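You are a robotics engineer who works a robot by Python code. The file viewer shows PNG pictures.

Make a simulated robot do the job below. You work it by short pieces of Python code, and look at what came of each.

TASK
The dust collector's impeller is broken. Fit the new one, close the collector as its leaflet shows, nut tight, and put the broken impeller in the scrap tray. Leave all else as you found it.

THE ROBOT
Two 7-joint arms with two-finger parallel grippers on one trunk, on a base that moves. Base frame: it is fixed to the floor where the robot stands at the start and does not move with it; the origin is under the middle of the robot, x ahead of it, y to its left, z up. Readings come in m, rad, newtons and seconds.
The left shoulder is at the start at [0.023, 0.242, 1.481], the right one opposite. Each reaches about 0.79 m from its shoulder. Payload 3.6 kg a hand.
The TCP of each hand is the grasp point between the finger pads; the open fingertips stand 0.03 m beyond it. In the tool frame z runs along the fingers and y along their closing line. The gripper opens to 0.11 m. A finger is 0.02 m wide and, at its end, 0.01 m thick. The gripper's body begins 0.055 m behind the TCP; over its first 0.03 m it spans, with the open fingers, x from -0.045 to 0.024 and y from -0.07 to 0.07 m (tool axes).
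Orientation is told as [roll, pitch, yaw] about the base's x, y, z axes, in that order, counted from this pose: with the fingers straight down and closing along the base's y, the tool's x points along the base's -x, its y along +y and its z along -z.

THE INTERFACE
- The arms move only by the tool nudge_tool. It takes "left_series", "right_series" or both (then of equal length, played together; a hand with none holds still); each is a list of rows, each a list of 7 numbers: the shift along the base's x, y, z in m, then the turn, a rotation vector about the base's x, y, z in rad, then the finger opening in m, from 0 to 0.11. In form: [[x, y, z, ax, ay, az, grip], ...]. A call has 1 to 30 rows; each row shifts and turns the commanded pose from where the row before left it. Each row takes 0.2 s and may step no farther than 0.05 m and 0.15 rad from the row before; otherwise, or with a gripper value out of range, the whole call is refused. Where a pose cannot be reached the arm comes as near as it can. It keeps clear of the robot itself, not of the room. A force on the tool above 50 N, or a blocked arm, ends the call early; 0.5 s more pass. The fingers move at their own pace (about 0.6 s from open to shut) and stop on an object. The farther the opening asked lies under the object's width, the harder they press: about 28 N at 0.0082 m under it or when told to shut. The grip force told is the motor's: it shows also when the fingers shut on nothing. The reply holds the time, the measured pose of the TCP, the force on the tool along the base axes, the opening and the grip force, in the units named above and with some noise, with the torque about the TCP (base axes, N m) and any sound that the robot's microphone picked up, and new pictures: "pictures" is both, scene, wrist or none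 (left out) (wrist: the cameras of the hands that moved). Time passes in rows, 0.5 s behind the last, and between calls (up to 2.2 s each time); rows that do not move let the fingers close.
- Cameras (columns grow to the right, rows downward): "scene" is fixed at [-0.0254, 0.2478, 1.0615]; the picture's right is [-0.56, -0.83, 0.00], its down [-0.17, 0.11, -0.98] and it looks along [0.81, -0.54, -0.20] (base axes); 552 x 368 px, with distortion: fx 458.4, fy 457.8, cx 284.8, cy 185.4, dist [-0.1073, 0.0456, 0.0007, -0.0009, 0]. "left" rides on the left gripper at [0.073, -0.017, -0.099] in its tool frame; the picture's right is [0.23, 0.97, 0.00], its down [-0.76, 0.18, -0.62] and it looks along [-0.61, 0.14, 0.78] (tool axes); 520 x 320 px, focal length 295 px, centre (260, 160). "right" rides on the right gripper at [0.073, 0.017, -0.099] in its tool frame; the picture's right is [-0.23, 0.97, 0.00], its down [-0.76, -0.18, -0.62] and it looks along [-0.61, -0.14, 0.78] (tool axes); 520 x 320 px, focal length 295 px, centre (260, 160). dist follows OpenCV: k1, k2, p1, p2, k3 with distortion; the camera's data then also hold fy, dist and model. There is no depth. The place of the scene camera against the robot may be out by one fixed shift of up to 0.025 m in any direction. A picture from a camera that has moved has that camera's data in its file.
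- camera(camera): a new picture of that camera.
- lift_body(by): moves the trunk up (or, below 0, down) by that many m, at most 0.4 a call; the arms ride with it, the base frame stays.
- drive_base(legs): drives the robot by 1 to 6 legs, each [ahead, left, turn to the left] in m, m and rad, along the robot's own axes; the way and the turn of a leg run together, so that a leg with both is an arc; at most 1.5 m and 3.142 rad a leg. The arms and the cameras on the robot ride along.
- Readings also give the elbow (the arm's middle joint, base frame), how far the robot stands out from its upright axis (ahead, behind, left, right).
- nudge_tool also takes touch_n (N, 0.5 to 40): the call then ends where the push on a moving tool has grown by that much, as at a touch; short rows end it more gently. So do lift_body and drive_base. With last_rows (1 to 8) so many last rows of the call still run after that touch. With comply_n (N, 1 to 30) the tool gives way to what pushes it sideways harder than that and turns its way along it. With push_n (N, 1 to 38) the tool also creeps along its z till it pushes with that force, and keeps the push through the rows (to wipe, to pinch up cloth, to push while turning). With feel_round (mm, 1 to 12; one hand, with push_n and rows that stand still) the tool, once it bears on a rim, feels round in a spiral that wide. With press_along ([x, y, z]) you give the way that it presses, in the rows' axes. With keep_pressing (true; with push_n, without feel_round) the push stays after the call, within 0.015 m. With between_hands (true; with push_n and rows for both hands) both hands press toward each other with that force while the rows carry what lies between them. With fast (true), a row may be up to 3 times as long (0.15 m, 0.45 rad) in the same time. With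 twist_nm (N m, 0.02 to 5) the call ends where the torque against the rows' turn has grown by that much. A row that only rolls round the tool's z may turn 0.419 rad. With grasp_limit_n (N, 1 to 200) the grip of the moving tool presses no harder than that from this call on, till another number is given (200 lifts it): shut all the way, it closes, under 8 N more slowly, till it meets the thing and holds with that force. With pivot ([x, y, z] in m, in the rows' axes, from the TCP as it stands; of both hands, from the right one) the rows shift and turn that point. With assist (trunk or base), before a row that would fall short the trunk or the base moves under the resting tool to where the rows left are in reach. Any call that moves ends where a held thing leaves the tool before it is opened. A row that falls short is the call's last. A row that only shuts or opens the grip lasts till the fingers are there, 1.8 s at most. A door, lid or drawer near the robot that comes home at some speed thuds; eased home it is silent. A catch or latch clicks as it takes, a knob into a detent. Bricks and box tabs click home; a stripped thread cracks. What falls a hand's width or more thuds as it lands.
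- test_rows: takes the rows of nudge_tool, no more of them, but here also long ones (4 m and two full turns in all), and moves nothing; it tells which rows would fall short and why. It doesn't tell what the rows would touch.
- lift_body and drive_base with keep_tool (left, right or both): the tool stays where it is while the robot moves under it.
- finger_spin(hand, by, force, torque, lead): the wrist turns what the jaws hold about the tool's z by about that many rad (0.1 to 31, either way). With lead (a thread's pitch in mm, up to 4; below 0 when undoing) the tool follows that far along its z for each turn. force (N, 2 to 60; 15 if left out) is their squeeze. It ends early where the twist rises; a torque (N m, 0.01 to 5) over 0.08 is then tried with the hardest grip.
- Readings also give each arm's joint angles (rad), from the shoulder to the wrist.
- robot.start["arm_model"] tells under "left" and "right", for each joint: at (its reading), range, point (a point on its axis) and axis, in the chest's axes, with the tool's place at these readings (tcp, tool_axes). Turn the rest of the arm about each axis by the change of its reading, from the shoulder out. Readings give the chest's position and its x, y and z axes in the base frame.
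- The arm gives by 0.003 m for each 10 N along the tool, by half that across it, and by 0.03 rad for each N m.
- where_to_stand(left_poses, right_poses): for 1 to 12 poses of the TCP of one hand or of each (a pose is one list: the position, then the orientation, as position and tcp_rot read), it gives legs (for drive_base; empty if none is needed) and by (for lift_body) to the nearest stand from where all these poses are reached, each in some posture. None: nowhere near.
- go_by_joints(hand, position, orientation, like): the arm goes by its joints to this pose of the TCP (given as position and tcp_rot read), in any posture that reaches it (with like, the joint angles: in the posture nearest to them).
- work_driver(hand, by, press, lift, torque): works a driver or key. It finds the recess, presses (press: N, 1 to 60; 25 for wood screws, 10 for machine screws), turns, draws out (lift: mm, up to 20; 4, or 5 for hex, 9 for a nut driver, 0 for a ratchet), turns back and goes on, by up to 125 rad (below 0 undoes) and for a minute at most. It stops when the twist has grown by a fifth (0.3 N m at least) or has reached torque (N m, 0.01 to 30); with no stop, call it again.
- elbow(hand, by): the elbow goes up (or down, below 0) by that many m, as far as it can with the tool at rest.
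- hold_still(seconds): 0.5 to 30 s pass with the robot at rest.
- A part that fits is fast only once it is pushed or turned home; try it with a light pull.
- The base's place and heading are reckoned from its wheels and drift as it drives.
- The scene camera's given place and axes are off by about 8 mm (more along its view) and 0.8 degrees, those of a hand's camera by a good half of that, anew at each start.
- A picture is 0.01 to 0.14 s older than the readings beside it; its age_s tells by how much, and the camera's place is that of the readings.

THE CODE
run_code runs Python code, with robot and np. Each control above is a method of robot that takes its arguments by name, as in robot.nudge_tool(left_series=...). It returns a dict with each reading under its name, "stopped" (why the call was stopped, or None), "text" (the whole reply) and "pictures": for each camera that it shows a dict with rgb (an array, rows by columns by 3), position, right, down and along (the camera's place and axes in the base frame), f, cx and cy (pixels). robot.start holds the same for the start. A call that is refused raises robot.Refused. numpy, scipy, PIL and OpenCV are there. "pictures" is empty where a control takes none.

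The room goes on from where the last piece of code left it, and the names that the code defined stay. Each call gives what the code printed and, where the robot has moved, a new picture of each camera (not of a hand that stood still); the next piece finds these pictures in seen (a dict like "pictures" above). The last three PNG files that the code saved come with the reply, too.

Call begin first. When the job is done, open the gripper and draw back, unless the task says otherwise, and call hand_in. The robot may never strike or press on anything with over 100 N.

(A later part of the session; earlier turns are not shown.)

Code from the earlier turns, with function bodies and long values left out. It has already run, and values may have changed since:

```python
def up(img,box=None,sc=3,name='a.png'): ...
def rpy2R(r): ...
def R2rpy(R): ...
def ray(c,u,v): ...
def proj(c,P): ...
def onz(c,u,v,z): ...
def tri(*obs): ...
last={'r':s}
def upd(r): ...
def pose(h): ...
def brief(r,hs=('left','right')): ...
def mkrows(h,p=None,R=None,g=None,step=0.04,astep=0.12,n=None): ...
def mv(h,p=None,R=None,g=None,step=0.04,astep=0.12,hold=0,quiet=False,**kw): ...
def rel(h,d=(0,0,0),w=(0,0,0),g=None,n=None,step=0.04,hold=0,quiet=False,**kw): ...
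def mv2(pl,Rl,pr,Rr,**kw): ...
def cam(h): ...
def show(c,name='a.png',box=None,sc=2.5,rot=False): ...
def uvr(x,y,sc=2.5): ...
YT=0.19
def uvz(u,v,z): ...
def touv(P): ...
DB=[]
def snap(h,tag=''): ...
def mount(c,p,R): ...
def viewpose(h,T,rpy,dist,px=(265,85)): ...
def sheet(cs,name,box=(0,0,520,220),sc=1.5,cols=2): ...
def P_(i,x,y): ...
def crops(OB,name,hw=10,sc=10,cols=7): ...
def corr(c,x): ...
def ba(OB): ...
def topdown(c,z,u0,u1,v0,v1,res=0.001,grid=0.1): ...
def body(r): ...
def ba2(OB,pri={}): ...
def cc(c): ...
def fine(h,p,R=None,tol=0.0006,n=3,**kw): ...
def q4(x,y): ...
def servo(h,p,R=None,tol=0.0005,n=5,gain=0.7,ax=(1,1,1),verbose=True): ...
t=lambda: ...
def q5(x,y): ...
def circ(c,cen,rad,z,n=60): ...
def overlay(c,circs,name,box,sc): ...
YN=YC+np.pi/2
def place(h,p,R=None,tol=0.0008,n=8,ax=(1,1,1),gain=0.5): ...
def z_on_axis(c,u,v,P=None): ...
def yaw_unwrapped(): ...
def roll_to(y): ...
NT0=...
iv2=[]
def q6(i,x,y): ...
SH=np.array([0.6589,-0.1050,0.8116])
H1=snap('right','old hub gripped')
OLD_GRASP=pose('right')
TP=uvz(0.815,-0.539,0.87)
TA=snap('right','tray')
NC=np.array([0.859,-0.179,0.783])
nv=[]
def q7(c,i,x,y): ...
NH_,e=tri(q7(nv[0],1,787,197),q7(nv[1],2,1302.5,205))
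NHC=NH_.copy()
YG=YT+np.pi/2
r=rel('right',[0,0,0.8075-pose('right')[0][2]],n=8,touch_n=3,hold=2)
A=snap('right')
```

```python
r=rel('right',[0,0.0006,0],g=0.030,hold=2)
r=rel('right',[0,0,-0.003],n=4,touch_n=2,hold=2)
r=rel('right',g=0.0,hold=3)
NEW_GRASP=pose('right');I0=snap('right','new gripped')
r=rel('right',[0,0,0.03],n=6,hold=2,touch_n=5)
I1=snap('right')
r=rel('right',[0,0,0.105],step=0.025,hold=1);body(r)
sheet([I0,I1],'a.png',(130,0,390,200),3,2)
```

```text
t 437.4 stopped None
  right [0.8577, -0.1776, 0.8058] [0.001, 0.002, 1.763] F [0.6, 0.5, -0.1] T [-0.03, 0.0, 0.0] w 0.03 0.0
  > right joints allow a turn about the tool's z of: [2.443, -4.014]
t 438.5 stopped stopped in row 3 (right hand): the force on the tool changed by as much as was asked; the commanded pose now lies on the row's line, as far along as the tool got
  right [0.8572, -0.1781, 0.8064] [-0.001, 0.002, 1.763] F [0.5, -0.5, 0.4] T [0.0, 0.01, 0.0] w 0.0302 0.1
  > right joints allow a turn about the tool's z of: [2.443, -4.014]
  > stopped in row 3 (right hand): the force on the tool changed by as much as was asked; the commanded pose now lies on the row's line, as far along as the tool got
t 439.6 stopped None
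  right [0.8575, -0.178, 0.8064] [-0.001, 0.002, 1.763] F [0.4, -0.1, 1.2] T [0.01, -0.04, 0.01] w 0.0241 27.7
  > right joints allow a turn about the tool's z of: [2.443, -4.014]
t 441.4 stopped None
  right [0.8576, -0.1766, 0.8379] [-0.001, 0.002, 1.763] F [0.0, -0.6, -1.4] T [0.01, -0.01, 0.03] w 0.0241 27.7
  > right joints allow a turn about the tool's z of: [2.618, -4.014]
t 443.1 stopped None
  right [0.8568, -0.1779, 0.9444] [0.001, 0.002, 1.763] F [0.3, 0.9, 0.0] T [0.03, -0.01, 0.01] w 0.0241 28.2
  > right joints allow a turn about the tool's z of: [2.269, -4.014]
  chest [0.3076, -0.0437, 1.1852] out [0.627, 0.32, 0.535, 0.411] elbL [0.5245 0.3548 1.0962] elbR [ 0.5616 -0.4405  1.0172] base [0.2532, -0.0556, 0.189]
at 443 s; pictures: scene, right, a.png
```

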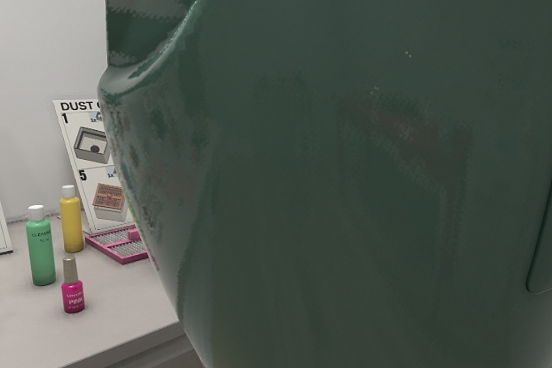

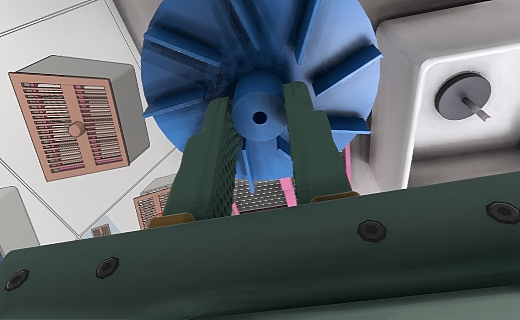

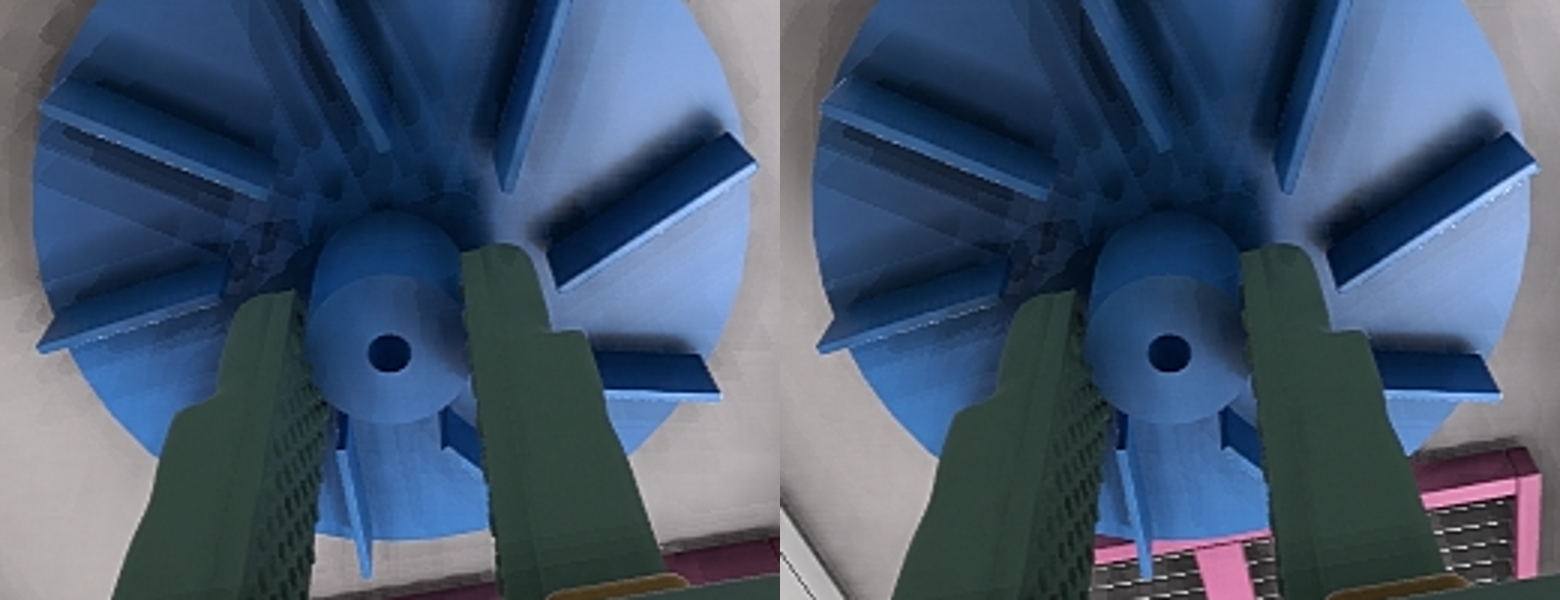

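```python
r=mv('right',uvz(0.74,-0.30,0.945),[0,0,YN],step=0.025,hold=1)
r=upd(robot.lift_body(by=0.085,keep_tool='both'));body(r)
r=mv('right',[SH[0],SH[1],0.935],[0,0,YN],step=0.025,hold=1);body(r)
r=mv('right',[SH[0],SH[1],0.868],[0,0,YN],step=0.008,hold=2,touch_n=3)
place('right',[SH[0]+0.0003,SH[1],0.866],[0,0,YN],ax=(1,1,0.3),tol=0.0007)
A=snap('right')
r=rel('right',[0,0,-0.016],n=14,touch_n=2.5,hold=2)
sheet([A,snap('right')],'a.png',(130,0,390,200),3,2)
```

```text
t 444.5 stopped None
  right [0.7831, -0.1573, 0.943] [-0.004, -0.001, 1.703] F [-0.8, 0.2, -0.5] T [-0.01, -0.03, 0.01] w 0.0241 27.9
  > right joints allow a turn about the tool's z of: [1.745, -4.189]
  chest [0.286, -0.0494, 1.2661] out [0.58, 0.32, 0.508, 0.405] elbL [0.5029 0.329  1.133 ] elbR [ 0.4978 -0.4322  1.0461] base [0.2532, -0.0556, 0.189]
t 448.3 stopped None
  right [0.6586, -0.1041, 0.9363] [0.004, 0.0, 1.705] F [0.6, -0.1, -0.6] T [-0.02, -0.02, 0.01] w 0.0241 27.9
  > right joints allow a turn about the tool's z of: [1.745, -4.538]
  chest [0.2848, -0.0492, 1.2688] out [0.58, 0.32, 0.508, 0.399] elbL [0.5029 0.3271 1.1344] elbR [ 0.4536 -0.4266  1.0151] base [0.2532, -0.0556, 0.189]
t 451.8 stopped None
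  right [0.6583, -0.105, 0.8678] [-0.007, -0.002, 1.706] F [-0.5, 1.2, -1.6] T [0.02, 0.04, -0.02] w 0.024 27.9
  > right joints allow a turn about the tool's z of: [1.571, -4.538]
   placed 5 [0.6594, -0.1056, 0.8663] [0.001, 0.004, 1.705] [-0.4, 0.3, -0.4]
t 459.9 stopped None
  right [0.6589, -0.1033, 0.8516] [0.001, 0.004, 1.705] F [0.0, 0.7, -0.8] T [0.02, 0.03, -0.01] w 0.024 27.7
  > right joints allow a turn about the tool's z of: [1.396, -4.538]
at 460 s; pictures: scene, right, a.png
```

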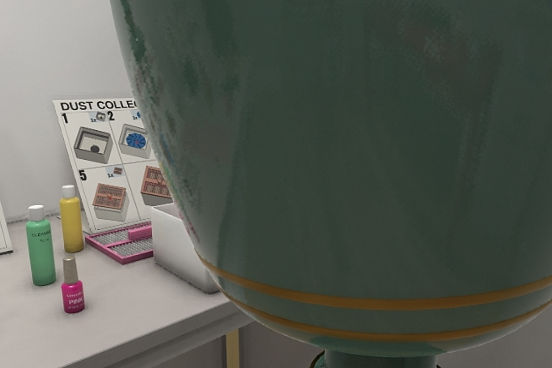

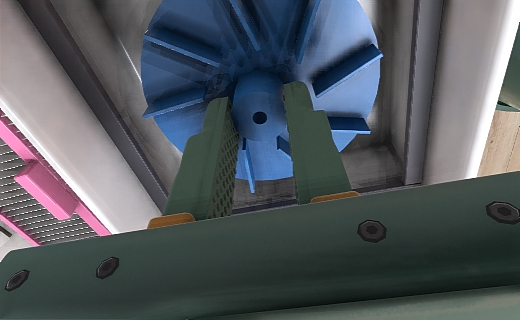

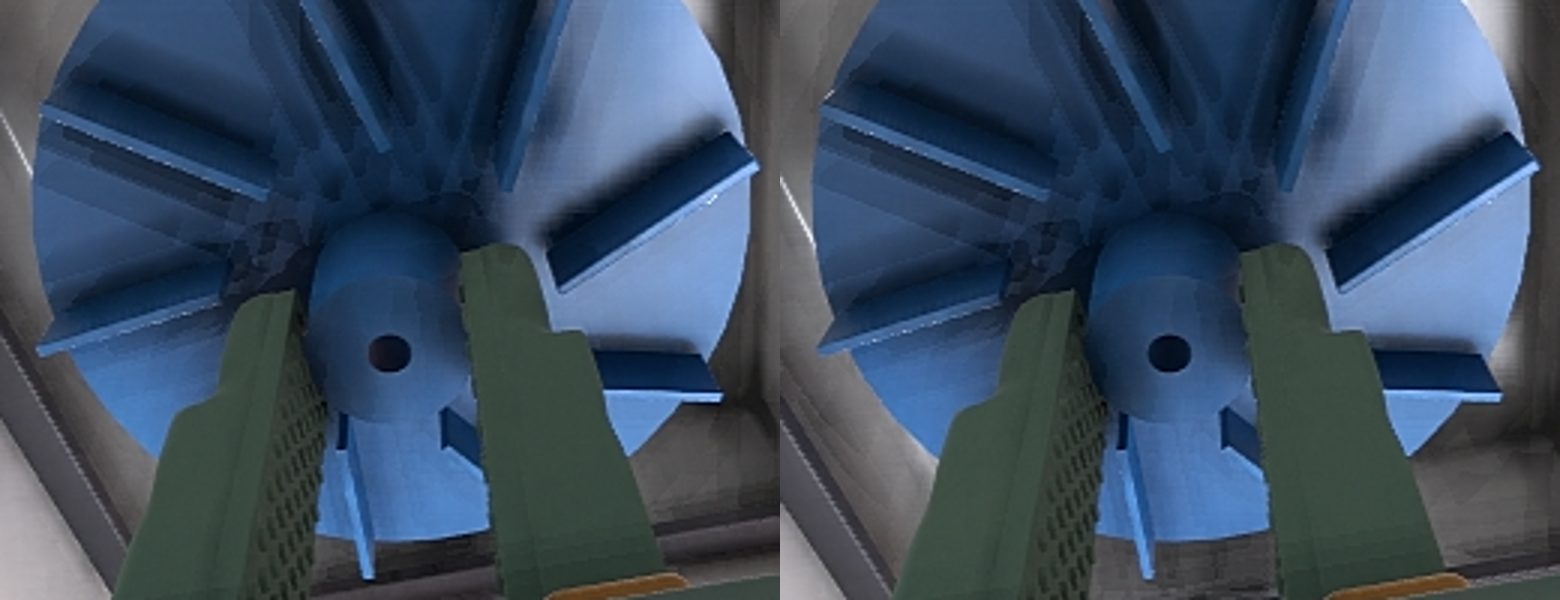

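```python
r=rel('right',[0,0,-0.033],n=22,touch_n=4,hold=2)
r=upd(robot.hold_still(seconds=0.8));brief(r,('right',))
A=snap('right');sheet([H1,A],'a.png',(130,0,390,200),3,2)
```

```text
t 461.2 stopped stopped in row 4 (right hand): the force on the tool changed by as much as was asked; the commanded pose now lies on the row's line, as far along as the tool got
  right [0.6582, -0.1045, 0.8492] [0.001, 0.004, 1.705] F [0.3, 0.2, -0.3] T [-0.02, -0.02, -0.03] w 0.024 27.8
  > right joints allow a turn about the tool's z of: [1.396, -4.538]
  > stopped in row 4 (right hand): the force on the tool changed by as much as was asked; the commanded pose now lies on the row's line, as far along as the tool got
t 462.0 stopped None
  right [0.6584, -0.1045, 0.8492] [0.001, 0.004, 1.705] F [-0.3, 0.2, -0.9] T [0.01, -0.04, -0.04] w 0.024 27.9
at 462 s; pictures: scene, a.png
```

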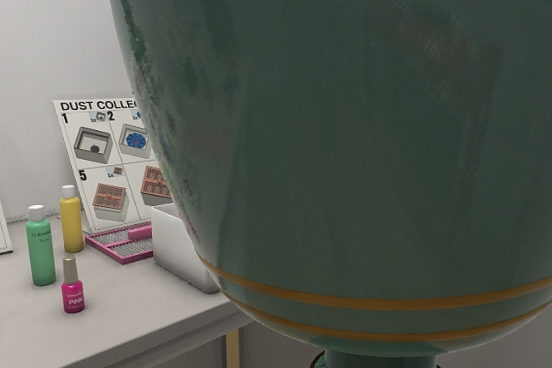

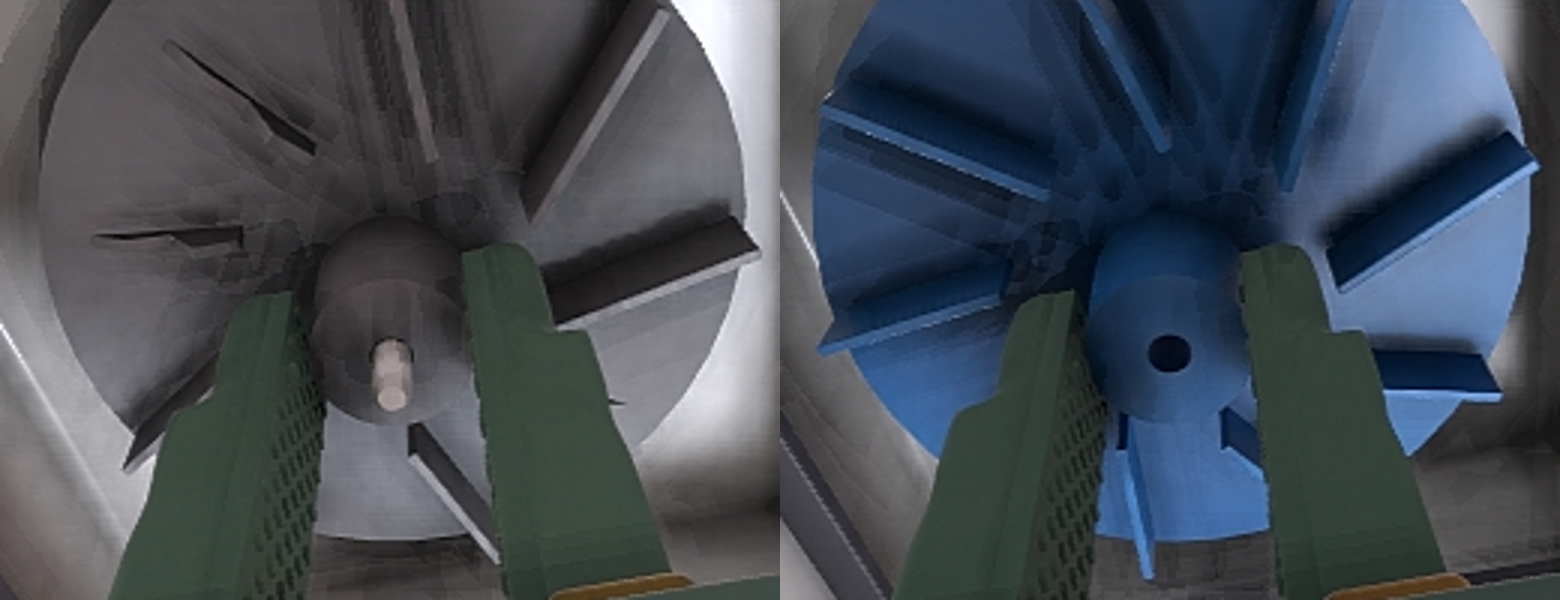

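```python
show(nv[1],'a.png',(450,110,520,190),10)
print([ (c.get('tag'),np.round(c['position'],3)) for c in DB[-8:]])
r=rel('right',[0,0,-0.012],n=12,touch_n=4,hold=2)
```

```text
[('', array([ 0.77 , -0.185,  0.98 ])), ('', array([ 0.855, -0.269,  0.984])), ('', array([ 0.855, -0.254,  0.906])), ('new gripped', array([ 0.854, -0.253,  0.906])), ('', array([ 0.856, -0.252,  0.937])), ('', array([ 0.651, -0.179,  0.968])), ('', array([ 0.652, -0.179,  0.952])), ('', array([ 0.652, -0.178,  0.95 ]))]
t 464.9 stopped None
  right [0.6583, -0.1042, 0.8373] [0.003, 0.004, 1.705] F [-0.3, -0.9, -0.6] T [0.01, -0.01, -0.01] w 0.024 27.9
  > right joints allow a turn about the tool's z of: [1.222, -4.538]
at 465 s; pictures: scene, right, a.png
```

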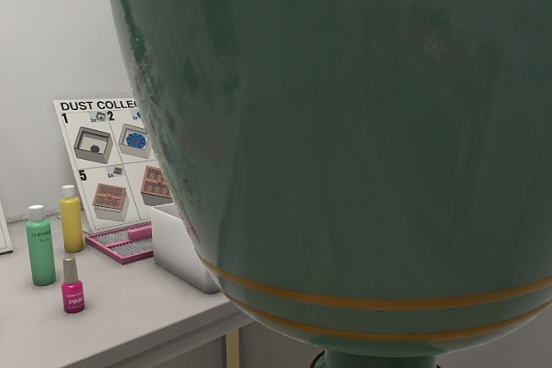

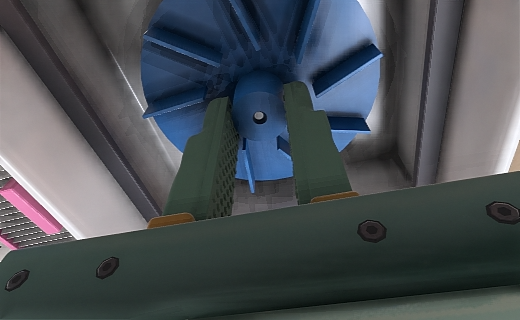

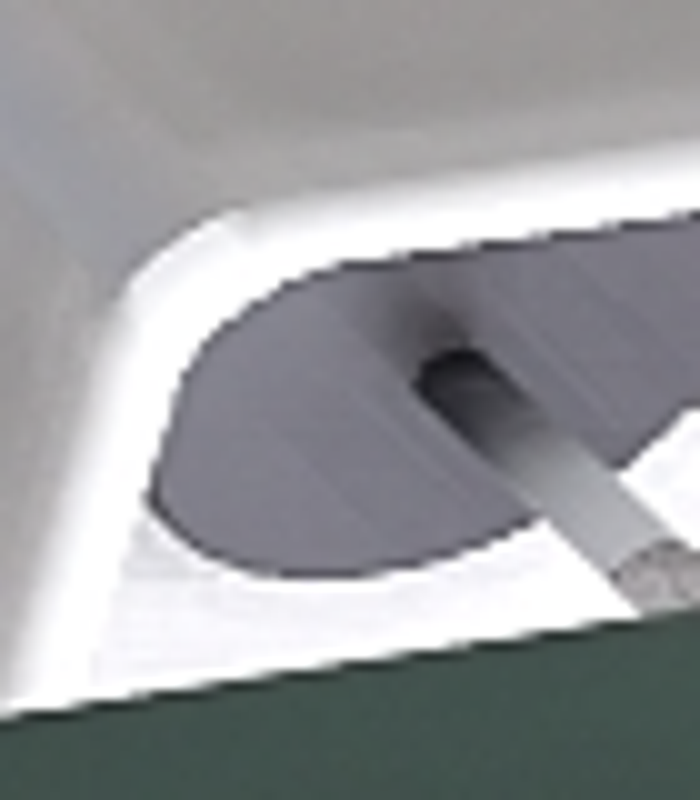

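```python
r=rel('right',[0,0,-0.019],n=16,touch_n=5,hold=2)
r=upd(robot.hold_still(seconds=0.8));brief(r,('right',))
A=snap('right');sheet([H1,A],'a.png',(130,0,390,200),3,2)
```

```text
t 468.5 stopped stopped in row 16 (right hand): the force on the tool changed by as much as was asked; the commanded pose now lies on the row's line, as far along as the tool got
  right [0.6591, -0.1036, 0.8225] [-0.001, 0.004, 1.705] F [0.3, 0.4, 0.4] T [0.04, 0.0, 0.01] w 0.024 28.1
  > right joints allow a turn about the tool's z of: [0.873, -4.538]
  > stopped in row 16 (right hand): the force on the tool changed by as much as was asked; the commanded pose now lies on the row's line, as far along as the tool got
t 469.3 stopped None
  right [0.6591, -0.1036, 0.8225] [0.001, 0.004, 1.705] F [0.7, 0.0, 1.2] T [0.02, -0.05, 0.0] w 0.024 28.3
at 469 s; pictures: scene, right, a.png
```

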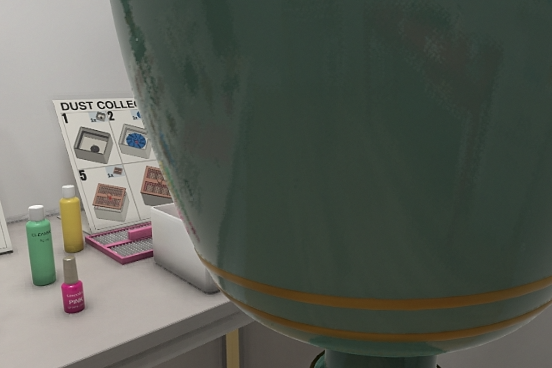

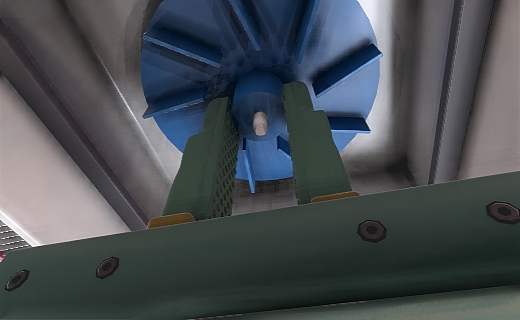

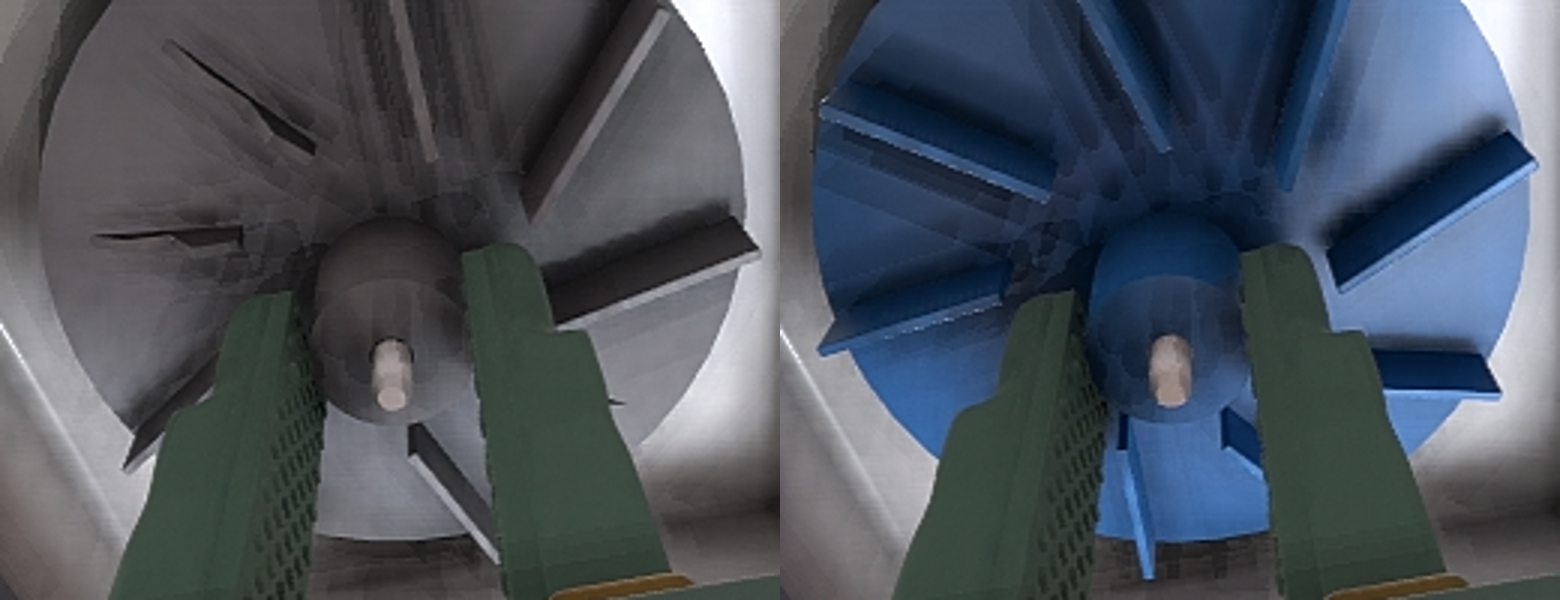

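```python
r=rel('right',g=0.031,hold=2)
r=rel('right',[0,0,0.03],n=6,hold=1,touch_n=5)
r=mv('right',[0.6597,-0.1164,0.8921],[0,0,YN],g=0.045,hold=3)
J0=snap('right','new seated')
r=rel('right',[0,0,0.04],hold=0)
r=mv('right',[0.7292,-0.2668,0.93],[0,0,YT+np.pi/2],step=0.03,quiet=True)
r=mv('right',[0.7292,-0.2668,0.82],[0,0,YT+np.pi/2],step=0.02,hold=3);body(r)
J1=snap('right')
sheet([iv2[0],J0,J1],'a.png',(200,25,320,145),4,3)
```

```text
t 470.1 stopped stopped in row 1 (right hand): the force on the tool passed its limit at 70 N (the readings are from after the stop); the commanded pose is now the measured one
  right [0.6574, -0.1031, 0.8225] [0.003, 0.004, 1.705] F [0.4, -0.1, 0.6] T [-0.01, 0.03, -0.01] w 0.0371 0.2
  > right joints allow a turn about the tool's z of: [0.873, -4.538]
  > stops so far: 1, the hardest at 70 N
  > stopped in row 1 (right hand): the force on the tool passed its limit at 70 N (the readings are from after the stop); the commanded pose is now the measured one
t 471.7 stopped None
  right [0.6581, -0.1036, 0.8529] [0.001, 0.004, 1.705] F [-0.4, 0.3, -0.4] T [0.02, 0.0, -0.03] w 0.0309 0.0
  > right joints allow a turn about the tool's z of: [1.222, -4.538]
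  > stops so far: 1, the hardest at 70 N
t 472.8 stopped None
  right [0.6591, -0.1169, 0.8932] [-0.006, -0.001, 1.705] F [0.3, 0.6, 0.3] T [-0.02, -0.05, 0.0] w 0.0449 0.0
  > right joints allow a turn about the tool's z of: [2.094, -4.538]
  > stops so far: 1, the hardest at 70 N
t 473.5 stopped None
  right [0.6597, -0.1169, 0.93] [-0.006, 0.001, 1.705] F [0.7, -1.2, 0.2] T [-0.02, 0.03, 0.01] w 0.0449 0.1
  > right joints allow a turn about the tool's z of: [1.745, -4.538]
  > stops so far: 1, the hardest at 70 N
t 477.0 stopped None
  right [0.7259, -0.2675, 0.8159] [-0.001, 0.003, 1.762] F [-0.1, -0.1, 0.0] T [0.0, 0.01, 0.02] w 0.0449 0.0
  > right joints allow a turn about the tool's z of: [1.396, -4.014]
  > stops so far: 1, the hardest at 70 N
  chest [0.2851, -0.0493, 1.2686] out [0.58, 0.32, 0.508, 0.397] elbL [0.5029 0.3271 1.1344] elbR [ 0.3726 -0.3965  0.9701] base [0.2532, -0.0556, 0.189]
at 477 s; hardest force stop 70 N; pictures: scene, right, a.png
```

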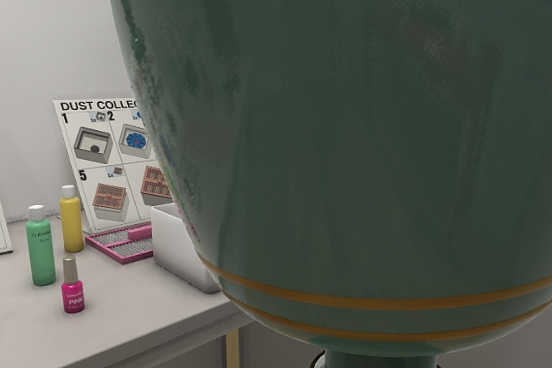

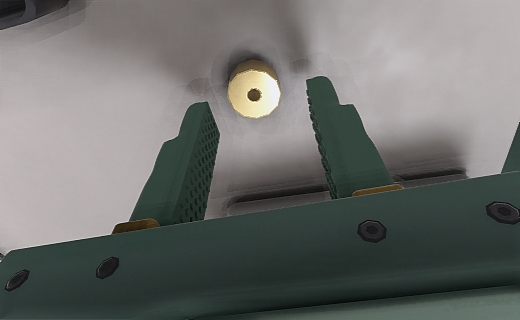

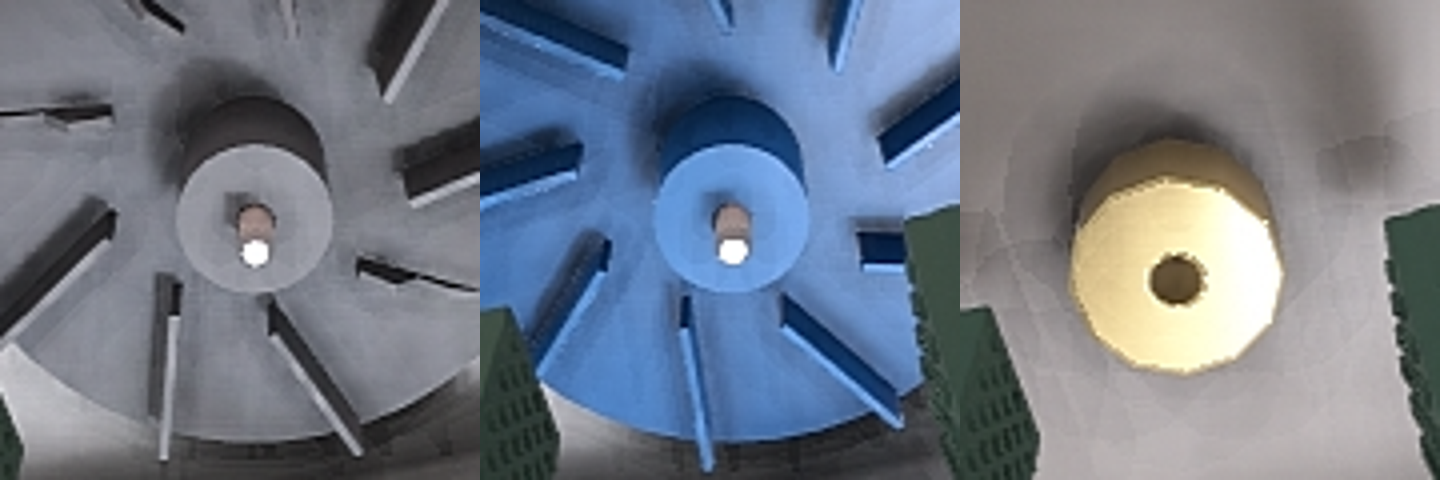

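```python
P=onz(cc(J1),200+(1177-960)/4,25+279/4,0.7715);print(P, onz(cc(NT0),100+(1154-768)/2.4,274/2.4,0.7715))
NUTP=P
place('right',[P[0],P[1],0.815],[0,0,YT+np.pi/2],ax=(1,1,0.2))
r=rel('right',[0,0,0.7945-pose('right')[0][2]],n=8,hold=2,touch_n=3)
place('right',[P[0],P[1],0.7945],[0,0,YT+np.pi/2],ax=(1,1,0.5))
K0=snap('right')
r=rel('right',g=0.0,hold=3)
K1=snap('right');NUT_GRASP2=pose('right')
r=rel('right',[0,0,0.03],n=3,hold=1)
K2=snap('right')
sheet([K0,K1,K2],'a.png',(200,55,320,175),4,3)
```

```text
[ 0.7283 -0.268   0.7715] [ 0.7288 -0.2692  0.7715]
   placed 2 [0.7284, -0.2675, 0.8174] [-0.001, 0.005, 1.762] [-0.1, -0.1, -0.5]
t 481.0 stopped None
  right [0.7301, -0.2667, 0.7959] [-0.001, 0.005, 1.762] F [-0.3, -0.3, 0.1] T [-0.04, -0.02, -0.04] w 0.0449 0.0
  > right joints allow a turn about the tool's z of: [1.396, -4.014]
  > stops so far: 1, the hardest at 70 N
   placed 4 [0.728, -0.268, 0.7943] [0.0, -0.002, 1.761] [0.5, -0.2, -0.2]
t 485.9 stopped None
  right [0.7282, -0.2678, 0.7948] [0.002, -0.002, 1.761] F [-0.2, -0.9, 2.1] T [-0.04, 0.01, 0.02] w 0.0252 27.5
  > right joints allow a turn about the tool's z of: [1.222, -4.014]
  > stops so far: 1, the hardest at 70 N
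t 486.9 stopped None
  right [0.7279, -0.2661, 0.824] [0.002, -0.002, 1.761] F [0.4, 0.4, -0.4] T [0.0, 0.0, -0.01] w 0.0252 27.6
  > right joints allow a turn about the tool's z of: [1.396, -4.014]
  > stops so far: 1, the hardest at 70 N
at 487 s; pictures: scene, right, a.png
```

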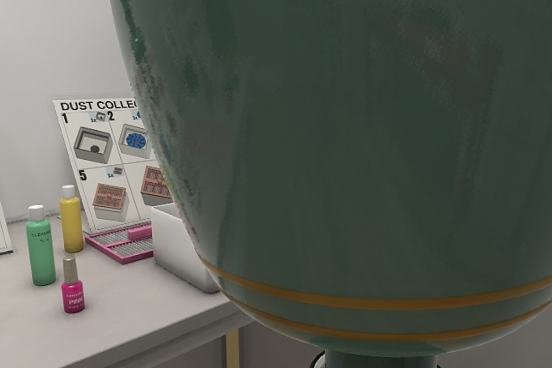

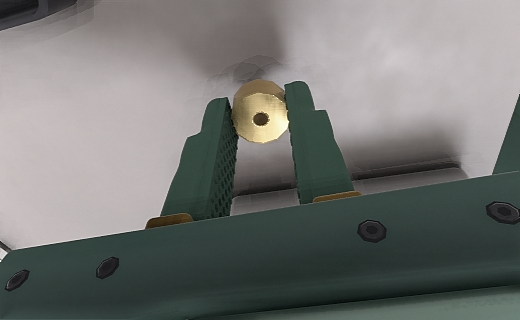

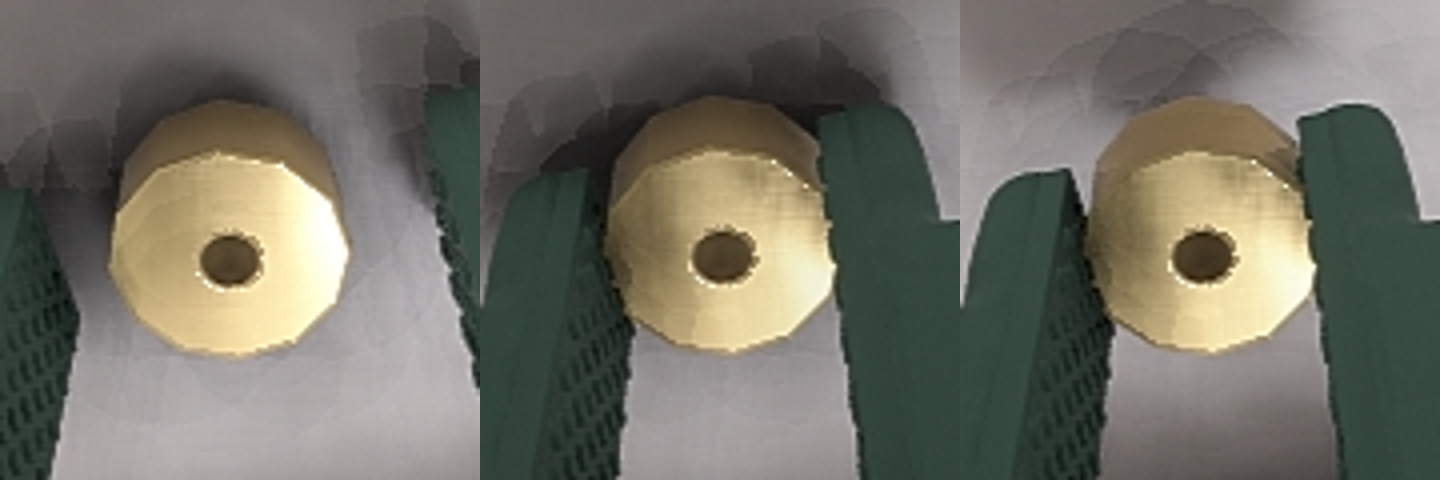

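```python
p,R=NUT_GRASP2
Pn=onz(cc(K1),260.9,119.3,0.7715);print('nut in tool',R.T@(Pn-p))
r=mv('right',[0.728,-0.267,0.93],None,step=0.03,quiet=True)
r=mv('right',[SH[0]+0.012,SH[1],0.93],None,step=0.03,hold=1,quiet=True)
roll_to(3.3);r=rel('right',hold=2);M0=snap('right')
r=mv('right',[SH[0],SH[1],0.90],None,hold=1,quiet=True)
roll_to(5.7);r=rel('right',hold=2);M1=snap('right');body(r)
sheet([M0,M1],'a.png',(150,0,370,170),3.5,2)
```

```text
nut in tool [0.0003 0.0008 0.0233]
t 492.4 stopped None
  right [0.6728, -0.1062, 0.9311] [0.002, -0.001, -2.988] F [0.4, 0.8, -2.0] T [-0.02, 0.0, 0.03] w 0.0252 27.9
  > right joints allow a turn about the tool's z of: [3.316, -2.967]
  > stops so far: 1, the hardest at 70 N
t 496.2 stopped None
  right [0.659, -0.1057, 0.9002] [0.003, -0.003, -0.582] F [-0.4, -0.1, -1.8] T [-0.02, 0.01, -0.01] w 0.0252 27.8
  > right joints allow a turn about the tool's z of: [5.934, -0.524]
  > stops so far: 1, the hardest at 70 N
  chest [0.2851, -0.0492, 1.2685] out [0.58, 0.32, 0.508, 0.404] elbL [0.5026 0.3267 1.1361] elbR [ 0.4385 -0.4341  1.0063] base [0.2532, -0.0556, 0.189]
at 496 s; pictures: scene, right, a.png
```

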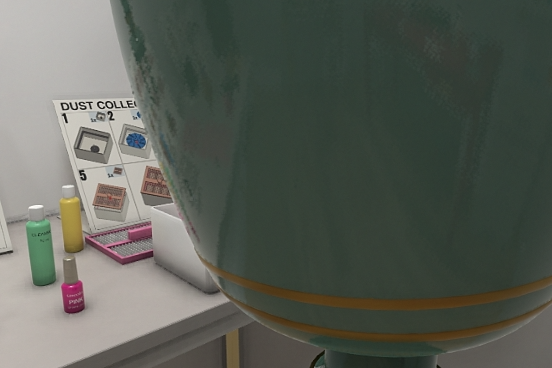

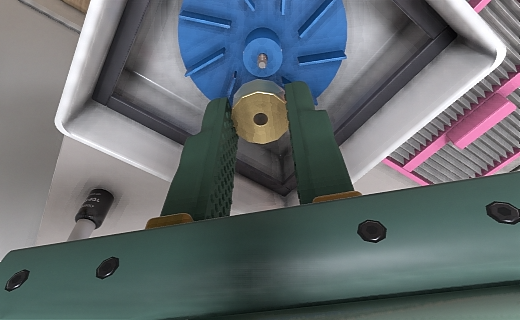

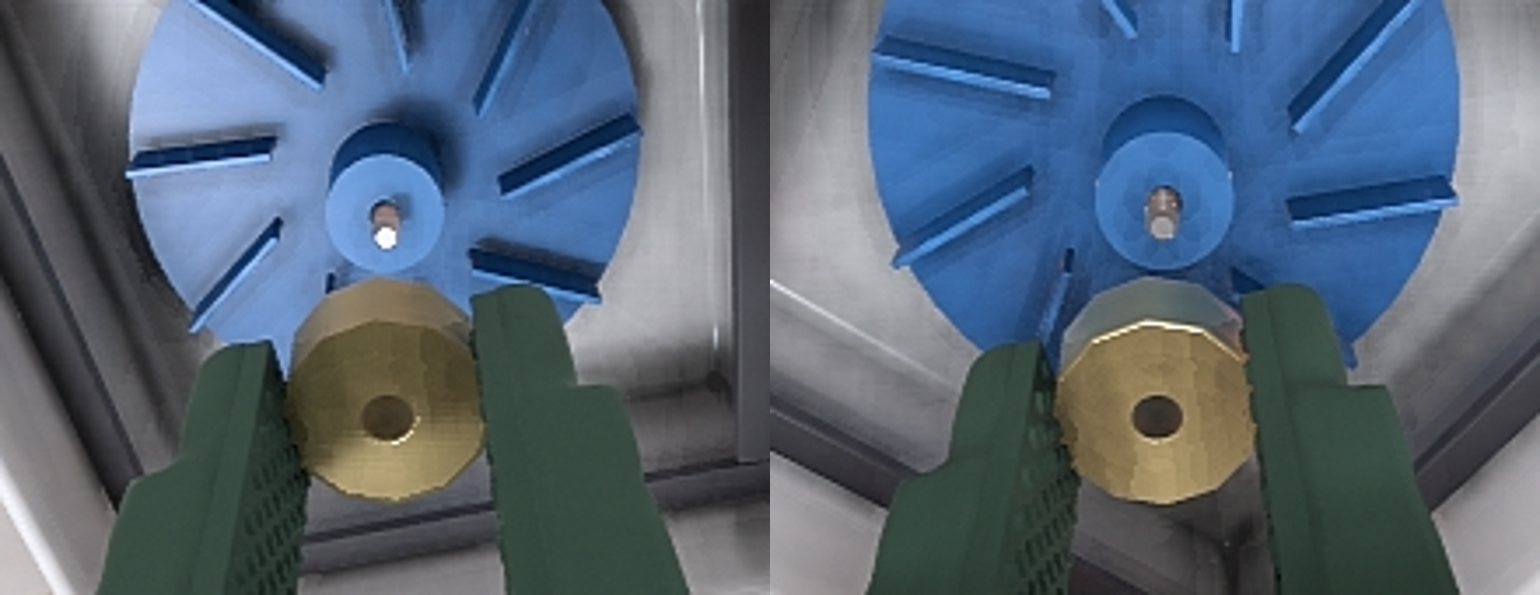

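```python
a=onz(cc(M0),150+386/3.5,237/3.5,0.8116);b=onz(cc(M1),150+(1162-770)/3.5,227/3.5,0.8116);c_=onz(cc(J0),200+(734-480)/4,25+252/4,0.8116);print(a,b,c_)
Y5=5.7-2*np.pi
tgt=np.array([SH[0],SH[1],0])-rpy2R([0,0,Y5])@np.array([0.0003,0.0005,0]);print(tgt)
r=mv('right',[tgt[0],tgt[1],0.856],[0,0,Y5],step=0.008,hold=2,touch_n=3)
place('right',[tgt[0],tgt[1],0.855],[0,0,Y5],ax=(1,1,0.3),tol=0.0006)
r=rel('right',[0,0,-0.017],n=17,touch_n=3,hold=2)
A=snap('right');show(A,'a.png',(190,30,330,170),6)
```

```text
[ 0.6593 -0.1049  0.8116] [ 0.6589 -0.104   0.8116] [ 0.6587 -0.1036  0.8116]
[ 0.6589 -0.1056  0.    ]
t 498.6 stopped None
  right [0.6577, -0.1048, 0.8548] [0.003, -0.003, -0.582] F [0.1, 0.0, -0.7] T [0.02, 0.04, 0.01] w 0.0252 28.2
  > right joints allow a turn about the tool's z of: [1.92, -0.524]
  > stops so far: 1, the hardest at 70 N
   placed 2 [0.6592, -0.1051, 0.8548] [0.0, -0.004, -0.582] [0.7, -0.3, 0.0]
t 502.7 stopped stopped in row 8 (right hand): the force on the tool changed by as much as was asked; the commanded pose now lies on the row's line, as far along as the tool got
  right [0.6587, -0.1059, 0.8492] [0.0, -0.004, -0.582] F [-0.5, 0.3, -0.5] T [0.03, 0.02, 0.01] w 0.0252 27.8
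  > right joints allow a turn about the tool's z of: [1.745, -0.524]
  > stops so far: 1, the hardest at 70 N
  > stopped in row 8 (right hand): the force on the tool changed by as much as was asked; the commanded pose now lies on the row's line, as far along as the tool got
at 503 s; pictures: scene, right, a.png
```

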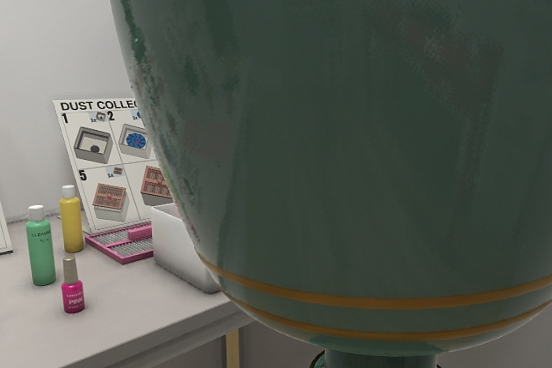

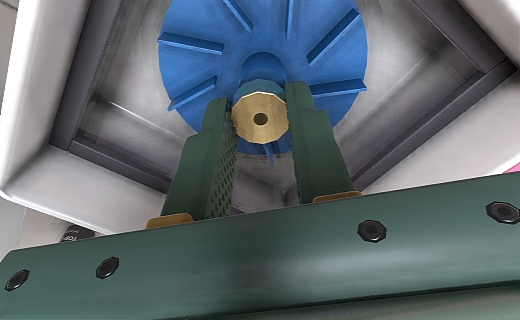

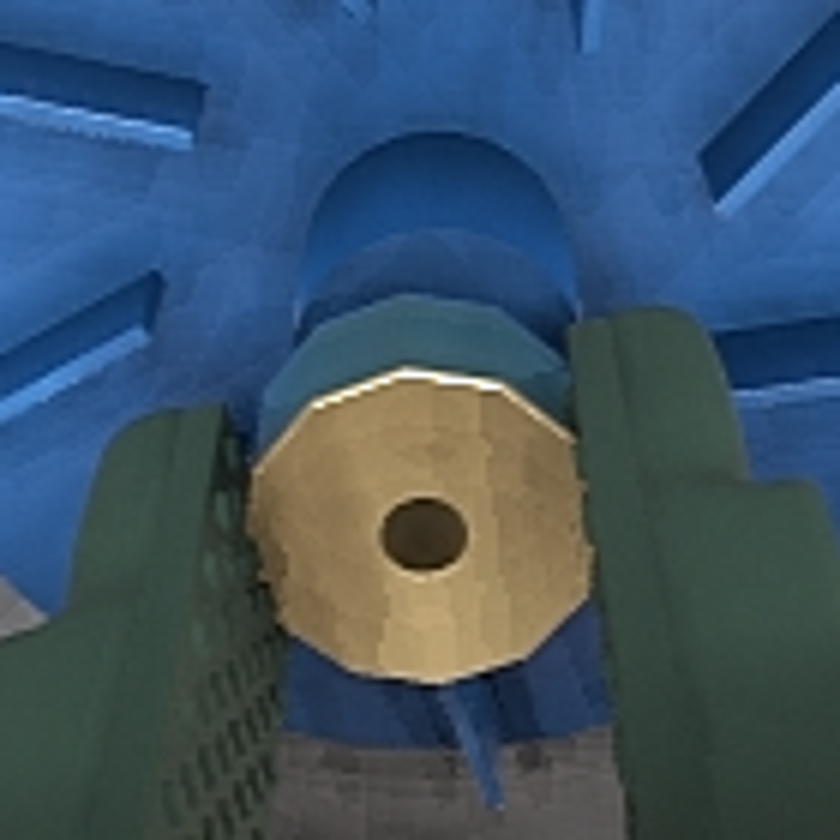

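```python
r=rel('right',[0.0002,0.0012,0.001],hold=2)
r=rel('right',[0,0,-0.012],n=12,touch_n=3,hold=2)
if pose('right')[0][2]>0.847:
    r=upd(robot.nudge_tool(right_series=[[0,0,0,0,0,0,0.0]]*5,push_n=8,feel_round=3));brief(r,('right',))
A=snap('right');show(A,'a.png',(190,30,330,170),6)
```

```text
t 503.3 stopped None
  right [0.6573, -0.1038, 0.8498] [0.0, -0.004, -0.582] F [0.9, 0.2, -1.1] T [0.01, 0.0, 0.0] w 0.0252 27.8
  > right joints allow a turn about the tool's z of: [1.92, -0.524]
  > stops so far: 1, the hardest at 70 N
t 506.0 stopped stopped in row 11 (right hand): the force on the tool changed by as much as was asked; the commanded pose now lies on the row's line, as far along as the tool got
  right [0.6585, -0.105, 0.8412] [-0.002, 0.0, -0.584] F [-2.3, -1.3, -1.8] T [0.02, 0.02, 0.0] w 0.0252 27.9
  > right joints allow a turn about the tool's z of: [1.745, -0.524]
  > stops so far: 1, the hardest at 70 N
  > stopped in row 11 (right hand): the force on the tool changed by as much as was asked; the commanded pose now lies on the row's line, as far along as the tool got
at 506 s; pictures: scene, right, a.png
```

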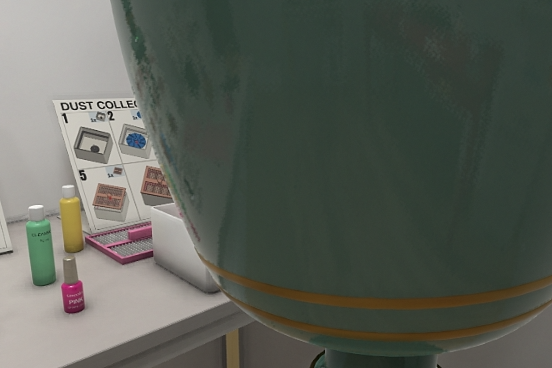

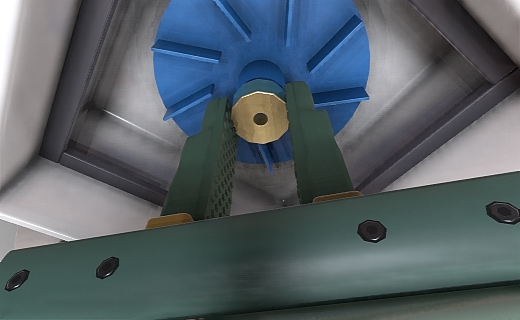

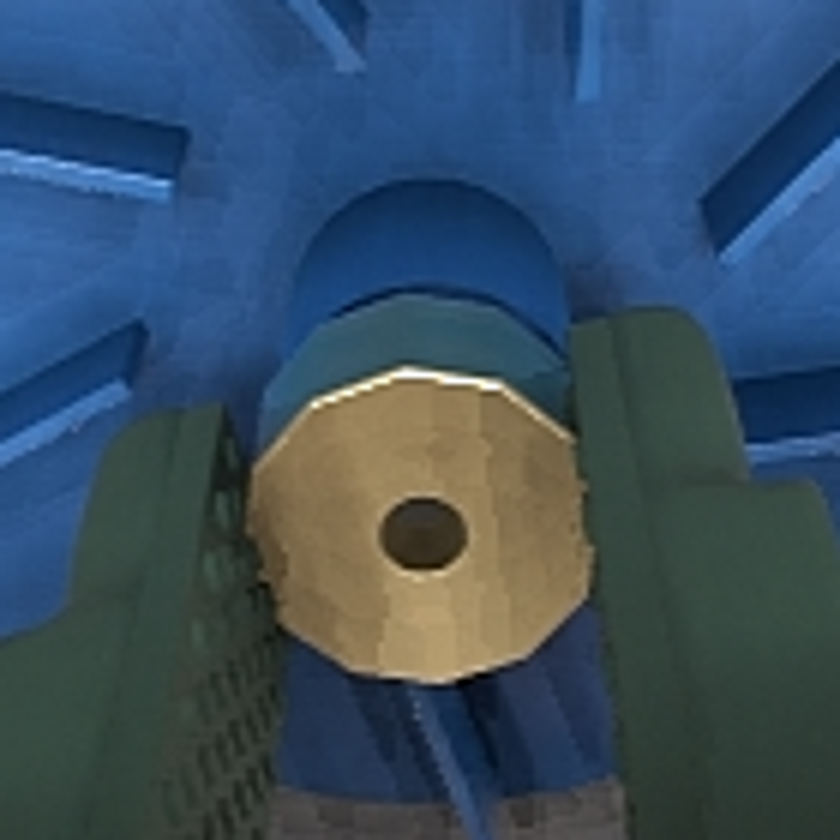

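```python
for k in range(2):
    r=upd(robot.nudge_tool(right_series=[[0,0,0,0,0,0,0.0]]*3+[[0,0,0,0,0,-0.15,0.0]]*15+[[0,0,0,0,0,0,0.0]]*2,push_n=4,twist_nm=0.25));brief(r,('right',))
    if r['stopped']: break
z0=pose('right')[0][2]
r=rel('right',[0,0,0.004],n=8,touch_n=4,hold=2)
A=snap('right');show(A,'a.png',(190,30,330,170),6)
```

```text
t 509.9 stopped stopped in row 18 (right hand): the arm was blocked (upper arm on the robot's body); the commanded pose is now the measured one
  right [0.6598, -0.1038, 0.8408] [0.001, -0.001, -2.488] F [0.4, 2.4, -0.7] T [0.07, 0.03, 0.0] w 0.0252 28.2
  > right joints allow a turn about the tool's z of: [0.0, -2.443]
  > the right upper arm leant on something, up to 47 N
  > hardest press of base, trunk or arm so far: 46 N
  > stops so far: 2, the hardest at 70 N
  > stopped in row 18 (right hand): the arm was blocked (upper arm on the robot's body); the commanded pose is now the measured one
t 511.3 stopped stopped in row 4 (right hand): the arm was blocked (upper arm on the robot's body); the commanded pose is now the measured one
  right [0.6599, -0.104, 0.8408] [-0.001, -0.001, -2.488] F [1.6, 3.6, -2.3] T [0.03, 0.03, -0.01] w 0.0252 28.3
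  > right joints allow a turn about the tool's z of: [0.0, -2.443]
  > the right upper arm leant on something, up to 33 N
  > hardest press of base, trunk or arm so far: 46 N
  > stops so far: 3, the hardest at 70 N
  > stopped in row 4 (right hand): the arm was blocked (upper arm on the robot's body); the commanded pose is now the measured one
at 511 s; hardest press of base, trunk or arm so far: 46 N; pictures: scene, right, a.png
```

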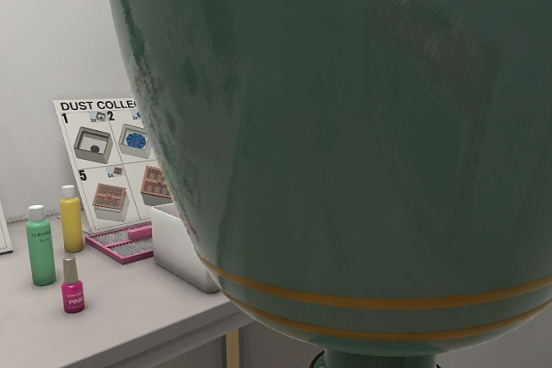

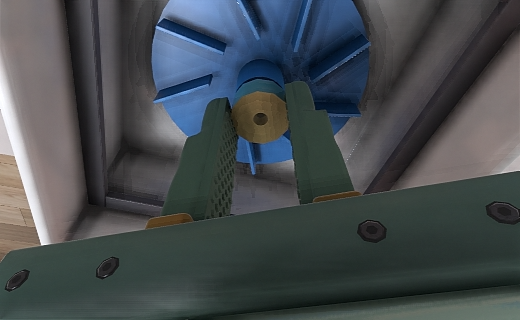

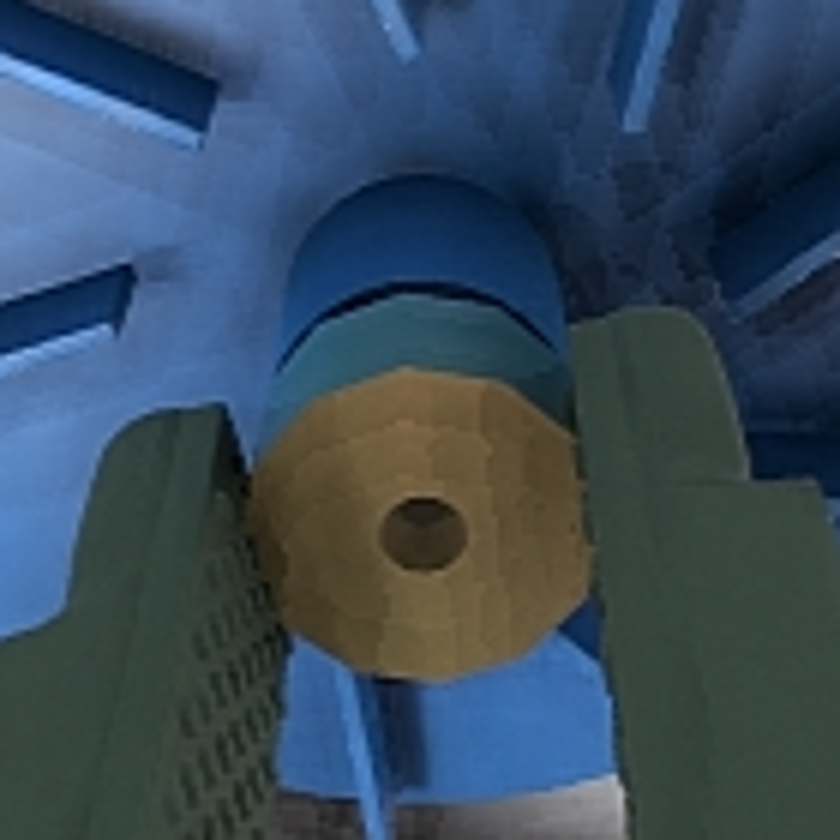

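```python
r=last['r'];print(r['right_joint angles']);body(r)
r=upd(robot.elbow(hand='right',by=0.04));brief(r,('right',));body(r);print(r['right_joint angles'])
```

```text
[0.201, -0.138, -0.244, 1.756, 2.093, 2.442, -1.182]
  chest [0.2841, -0.0494, 1.2692] out [0.58, 0.32, 0.508, 0.302] elbL [0.5026 0.3267 1.1361] elbR [ 0.3549 -0.2919  0.9648] base [0.2532, -0.0556, 0.189]
t 512.6 stopped None
  right [0.6598, -0.1039, 0.8407] [0.001, 0.001, -2.49] F [-0.2, -0.3, -1.4] T [0.07, -0.03, 0.01] w 0.0252 27.5
  > the right upper arm leant on something, up to 30 N
  > hardest press of base, trunk or arm so far: 46 N
  > stops so far: 3, the hardest at 70 N
  chest [0.2838, -0.0497, 1.2694] out [0.58, 0.32, 0.508, 0.389] elbL [0.5026 0.3267 1.1361] elbR [ 0.4153 -0.4202  0.9941] base [0.2532, -0.0555, 0.189]
[0.438, 0.311, -0.738, 1.754, 2.805, 2.255, -0.494]
at 513 s; hardest press of base, trunk or arm so far: 46 N; pictures: scene
```

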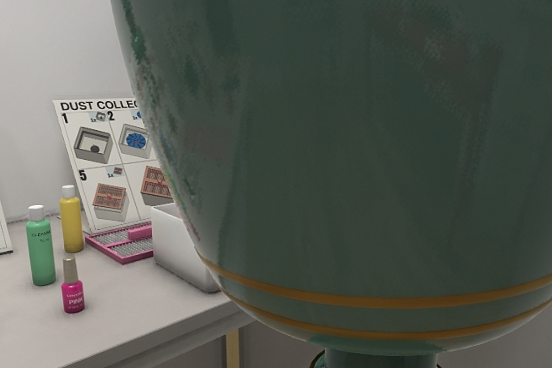

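```python
r=upd(robot.hold_still(seconds=0.5));brief(r,('right',))
def eb(r): return 'elb %s j2 %.2f'%(touv(np.array(r['right_elbow'])),r['right_joint angles'][1])
for k in range(3):
    r=rel('right',[0,0,-0.0003],(0,0,-0.7),n=4,hold=2,twist_nm=0.25,quiet=True)
    print(r['stopped'],r['right_position'],r['right_tcp_rot'],r['right_force'],r['right_ft_torque'],eb(r),'leant' in r['text'])
    if r['stopped'] or r['right_joint angles'][1]<0.08: break
```

```text
t 513.1 stopped None
  right [0.6598, -0.1039, 0.8407] [-0.001, 0.001, -2.488] F [-0.6, 0.6, -1.4] T [0.03, -0.04, -0.02] w 0.0252 28.6
  > hardest press of base, trunk or arm so far: 46 N
  > stops so far: 3, the hardest at 70 N
None [0.6598, -0.1058, 0.8405] [0.0, 0.002, 3.098] [-0.4, -1.9, 1.5] [0.01, -0.03, 0.0] elb [ 0.3787 -0.3611  0.9686] j2 0.10 False
None [0.6597, -0.1061, 0.8404] [0.0, 0.001, 2.398] [0.0, -2.1, 0.4] [0.0, -0.02, 0.05] elb [ 0.3614 -0.3182  0.9608] j2 -0.06 False
at 516 s; hardest press of base, trunk or arm so far: 46 N; pictures: scene, right
```

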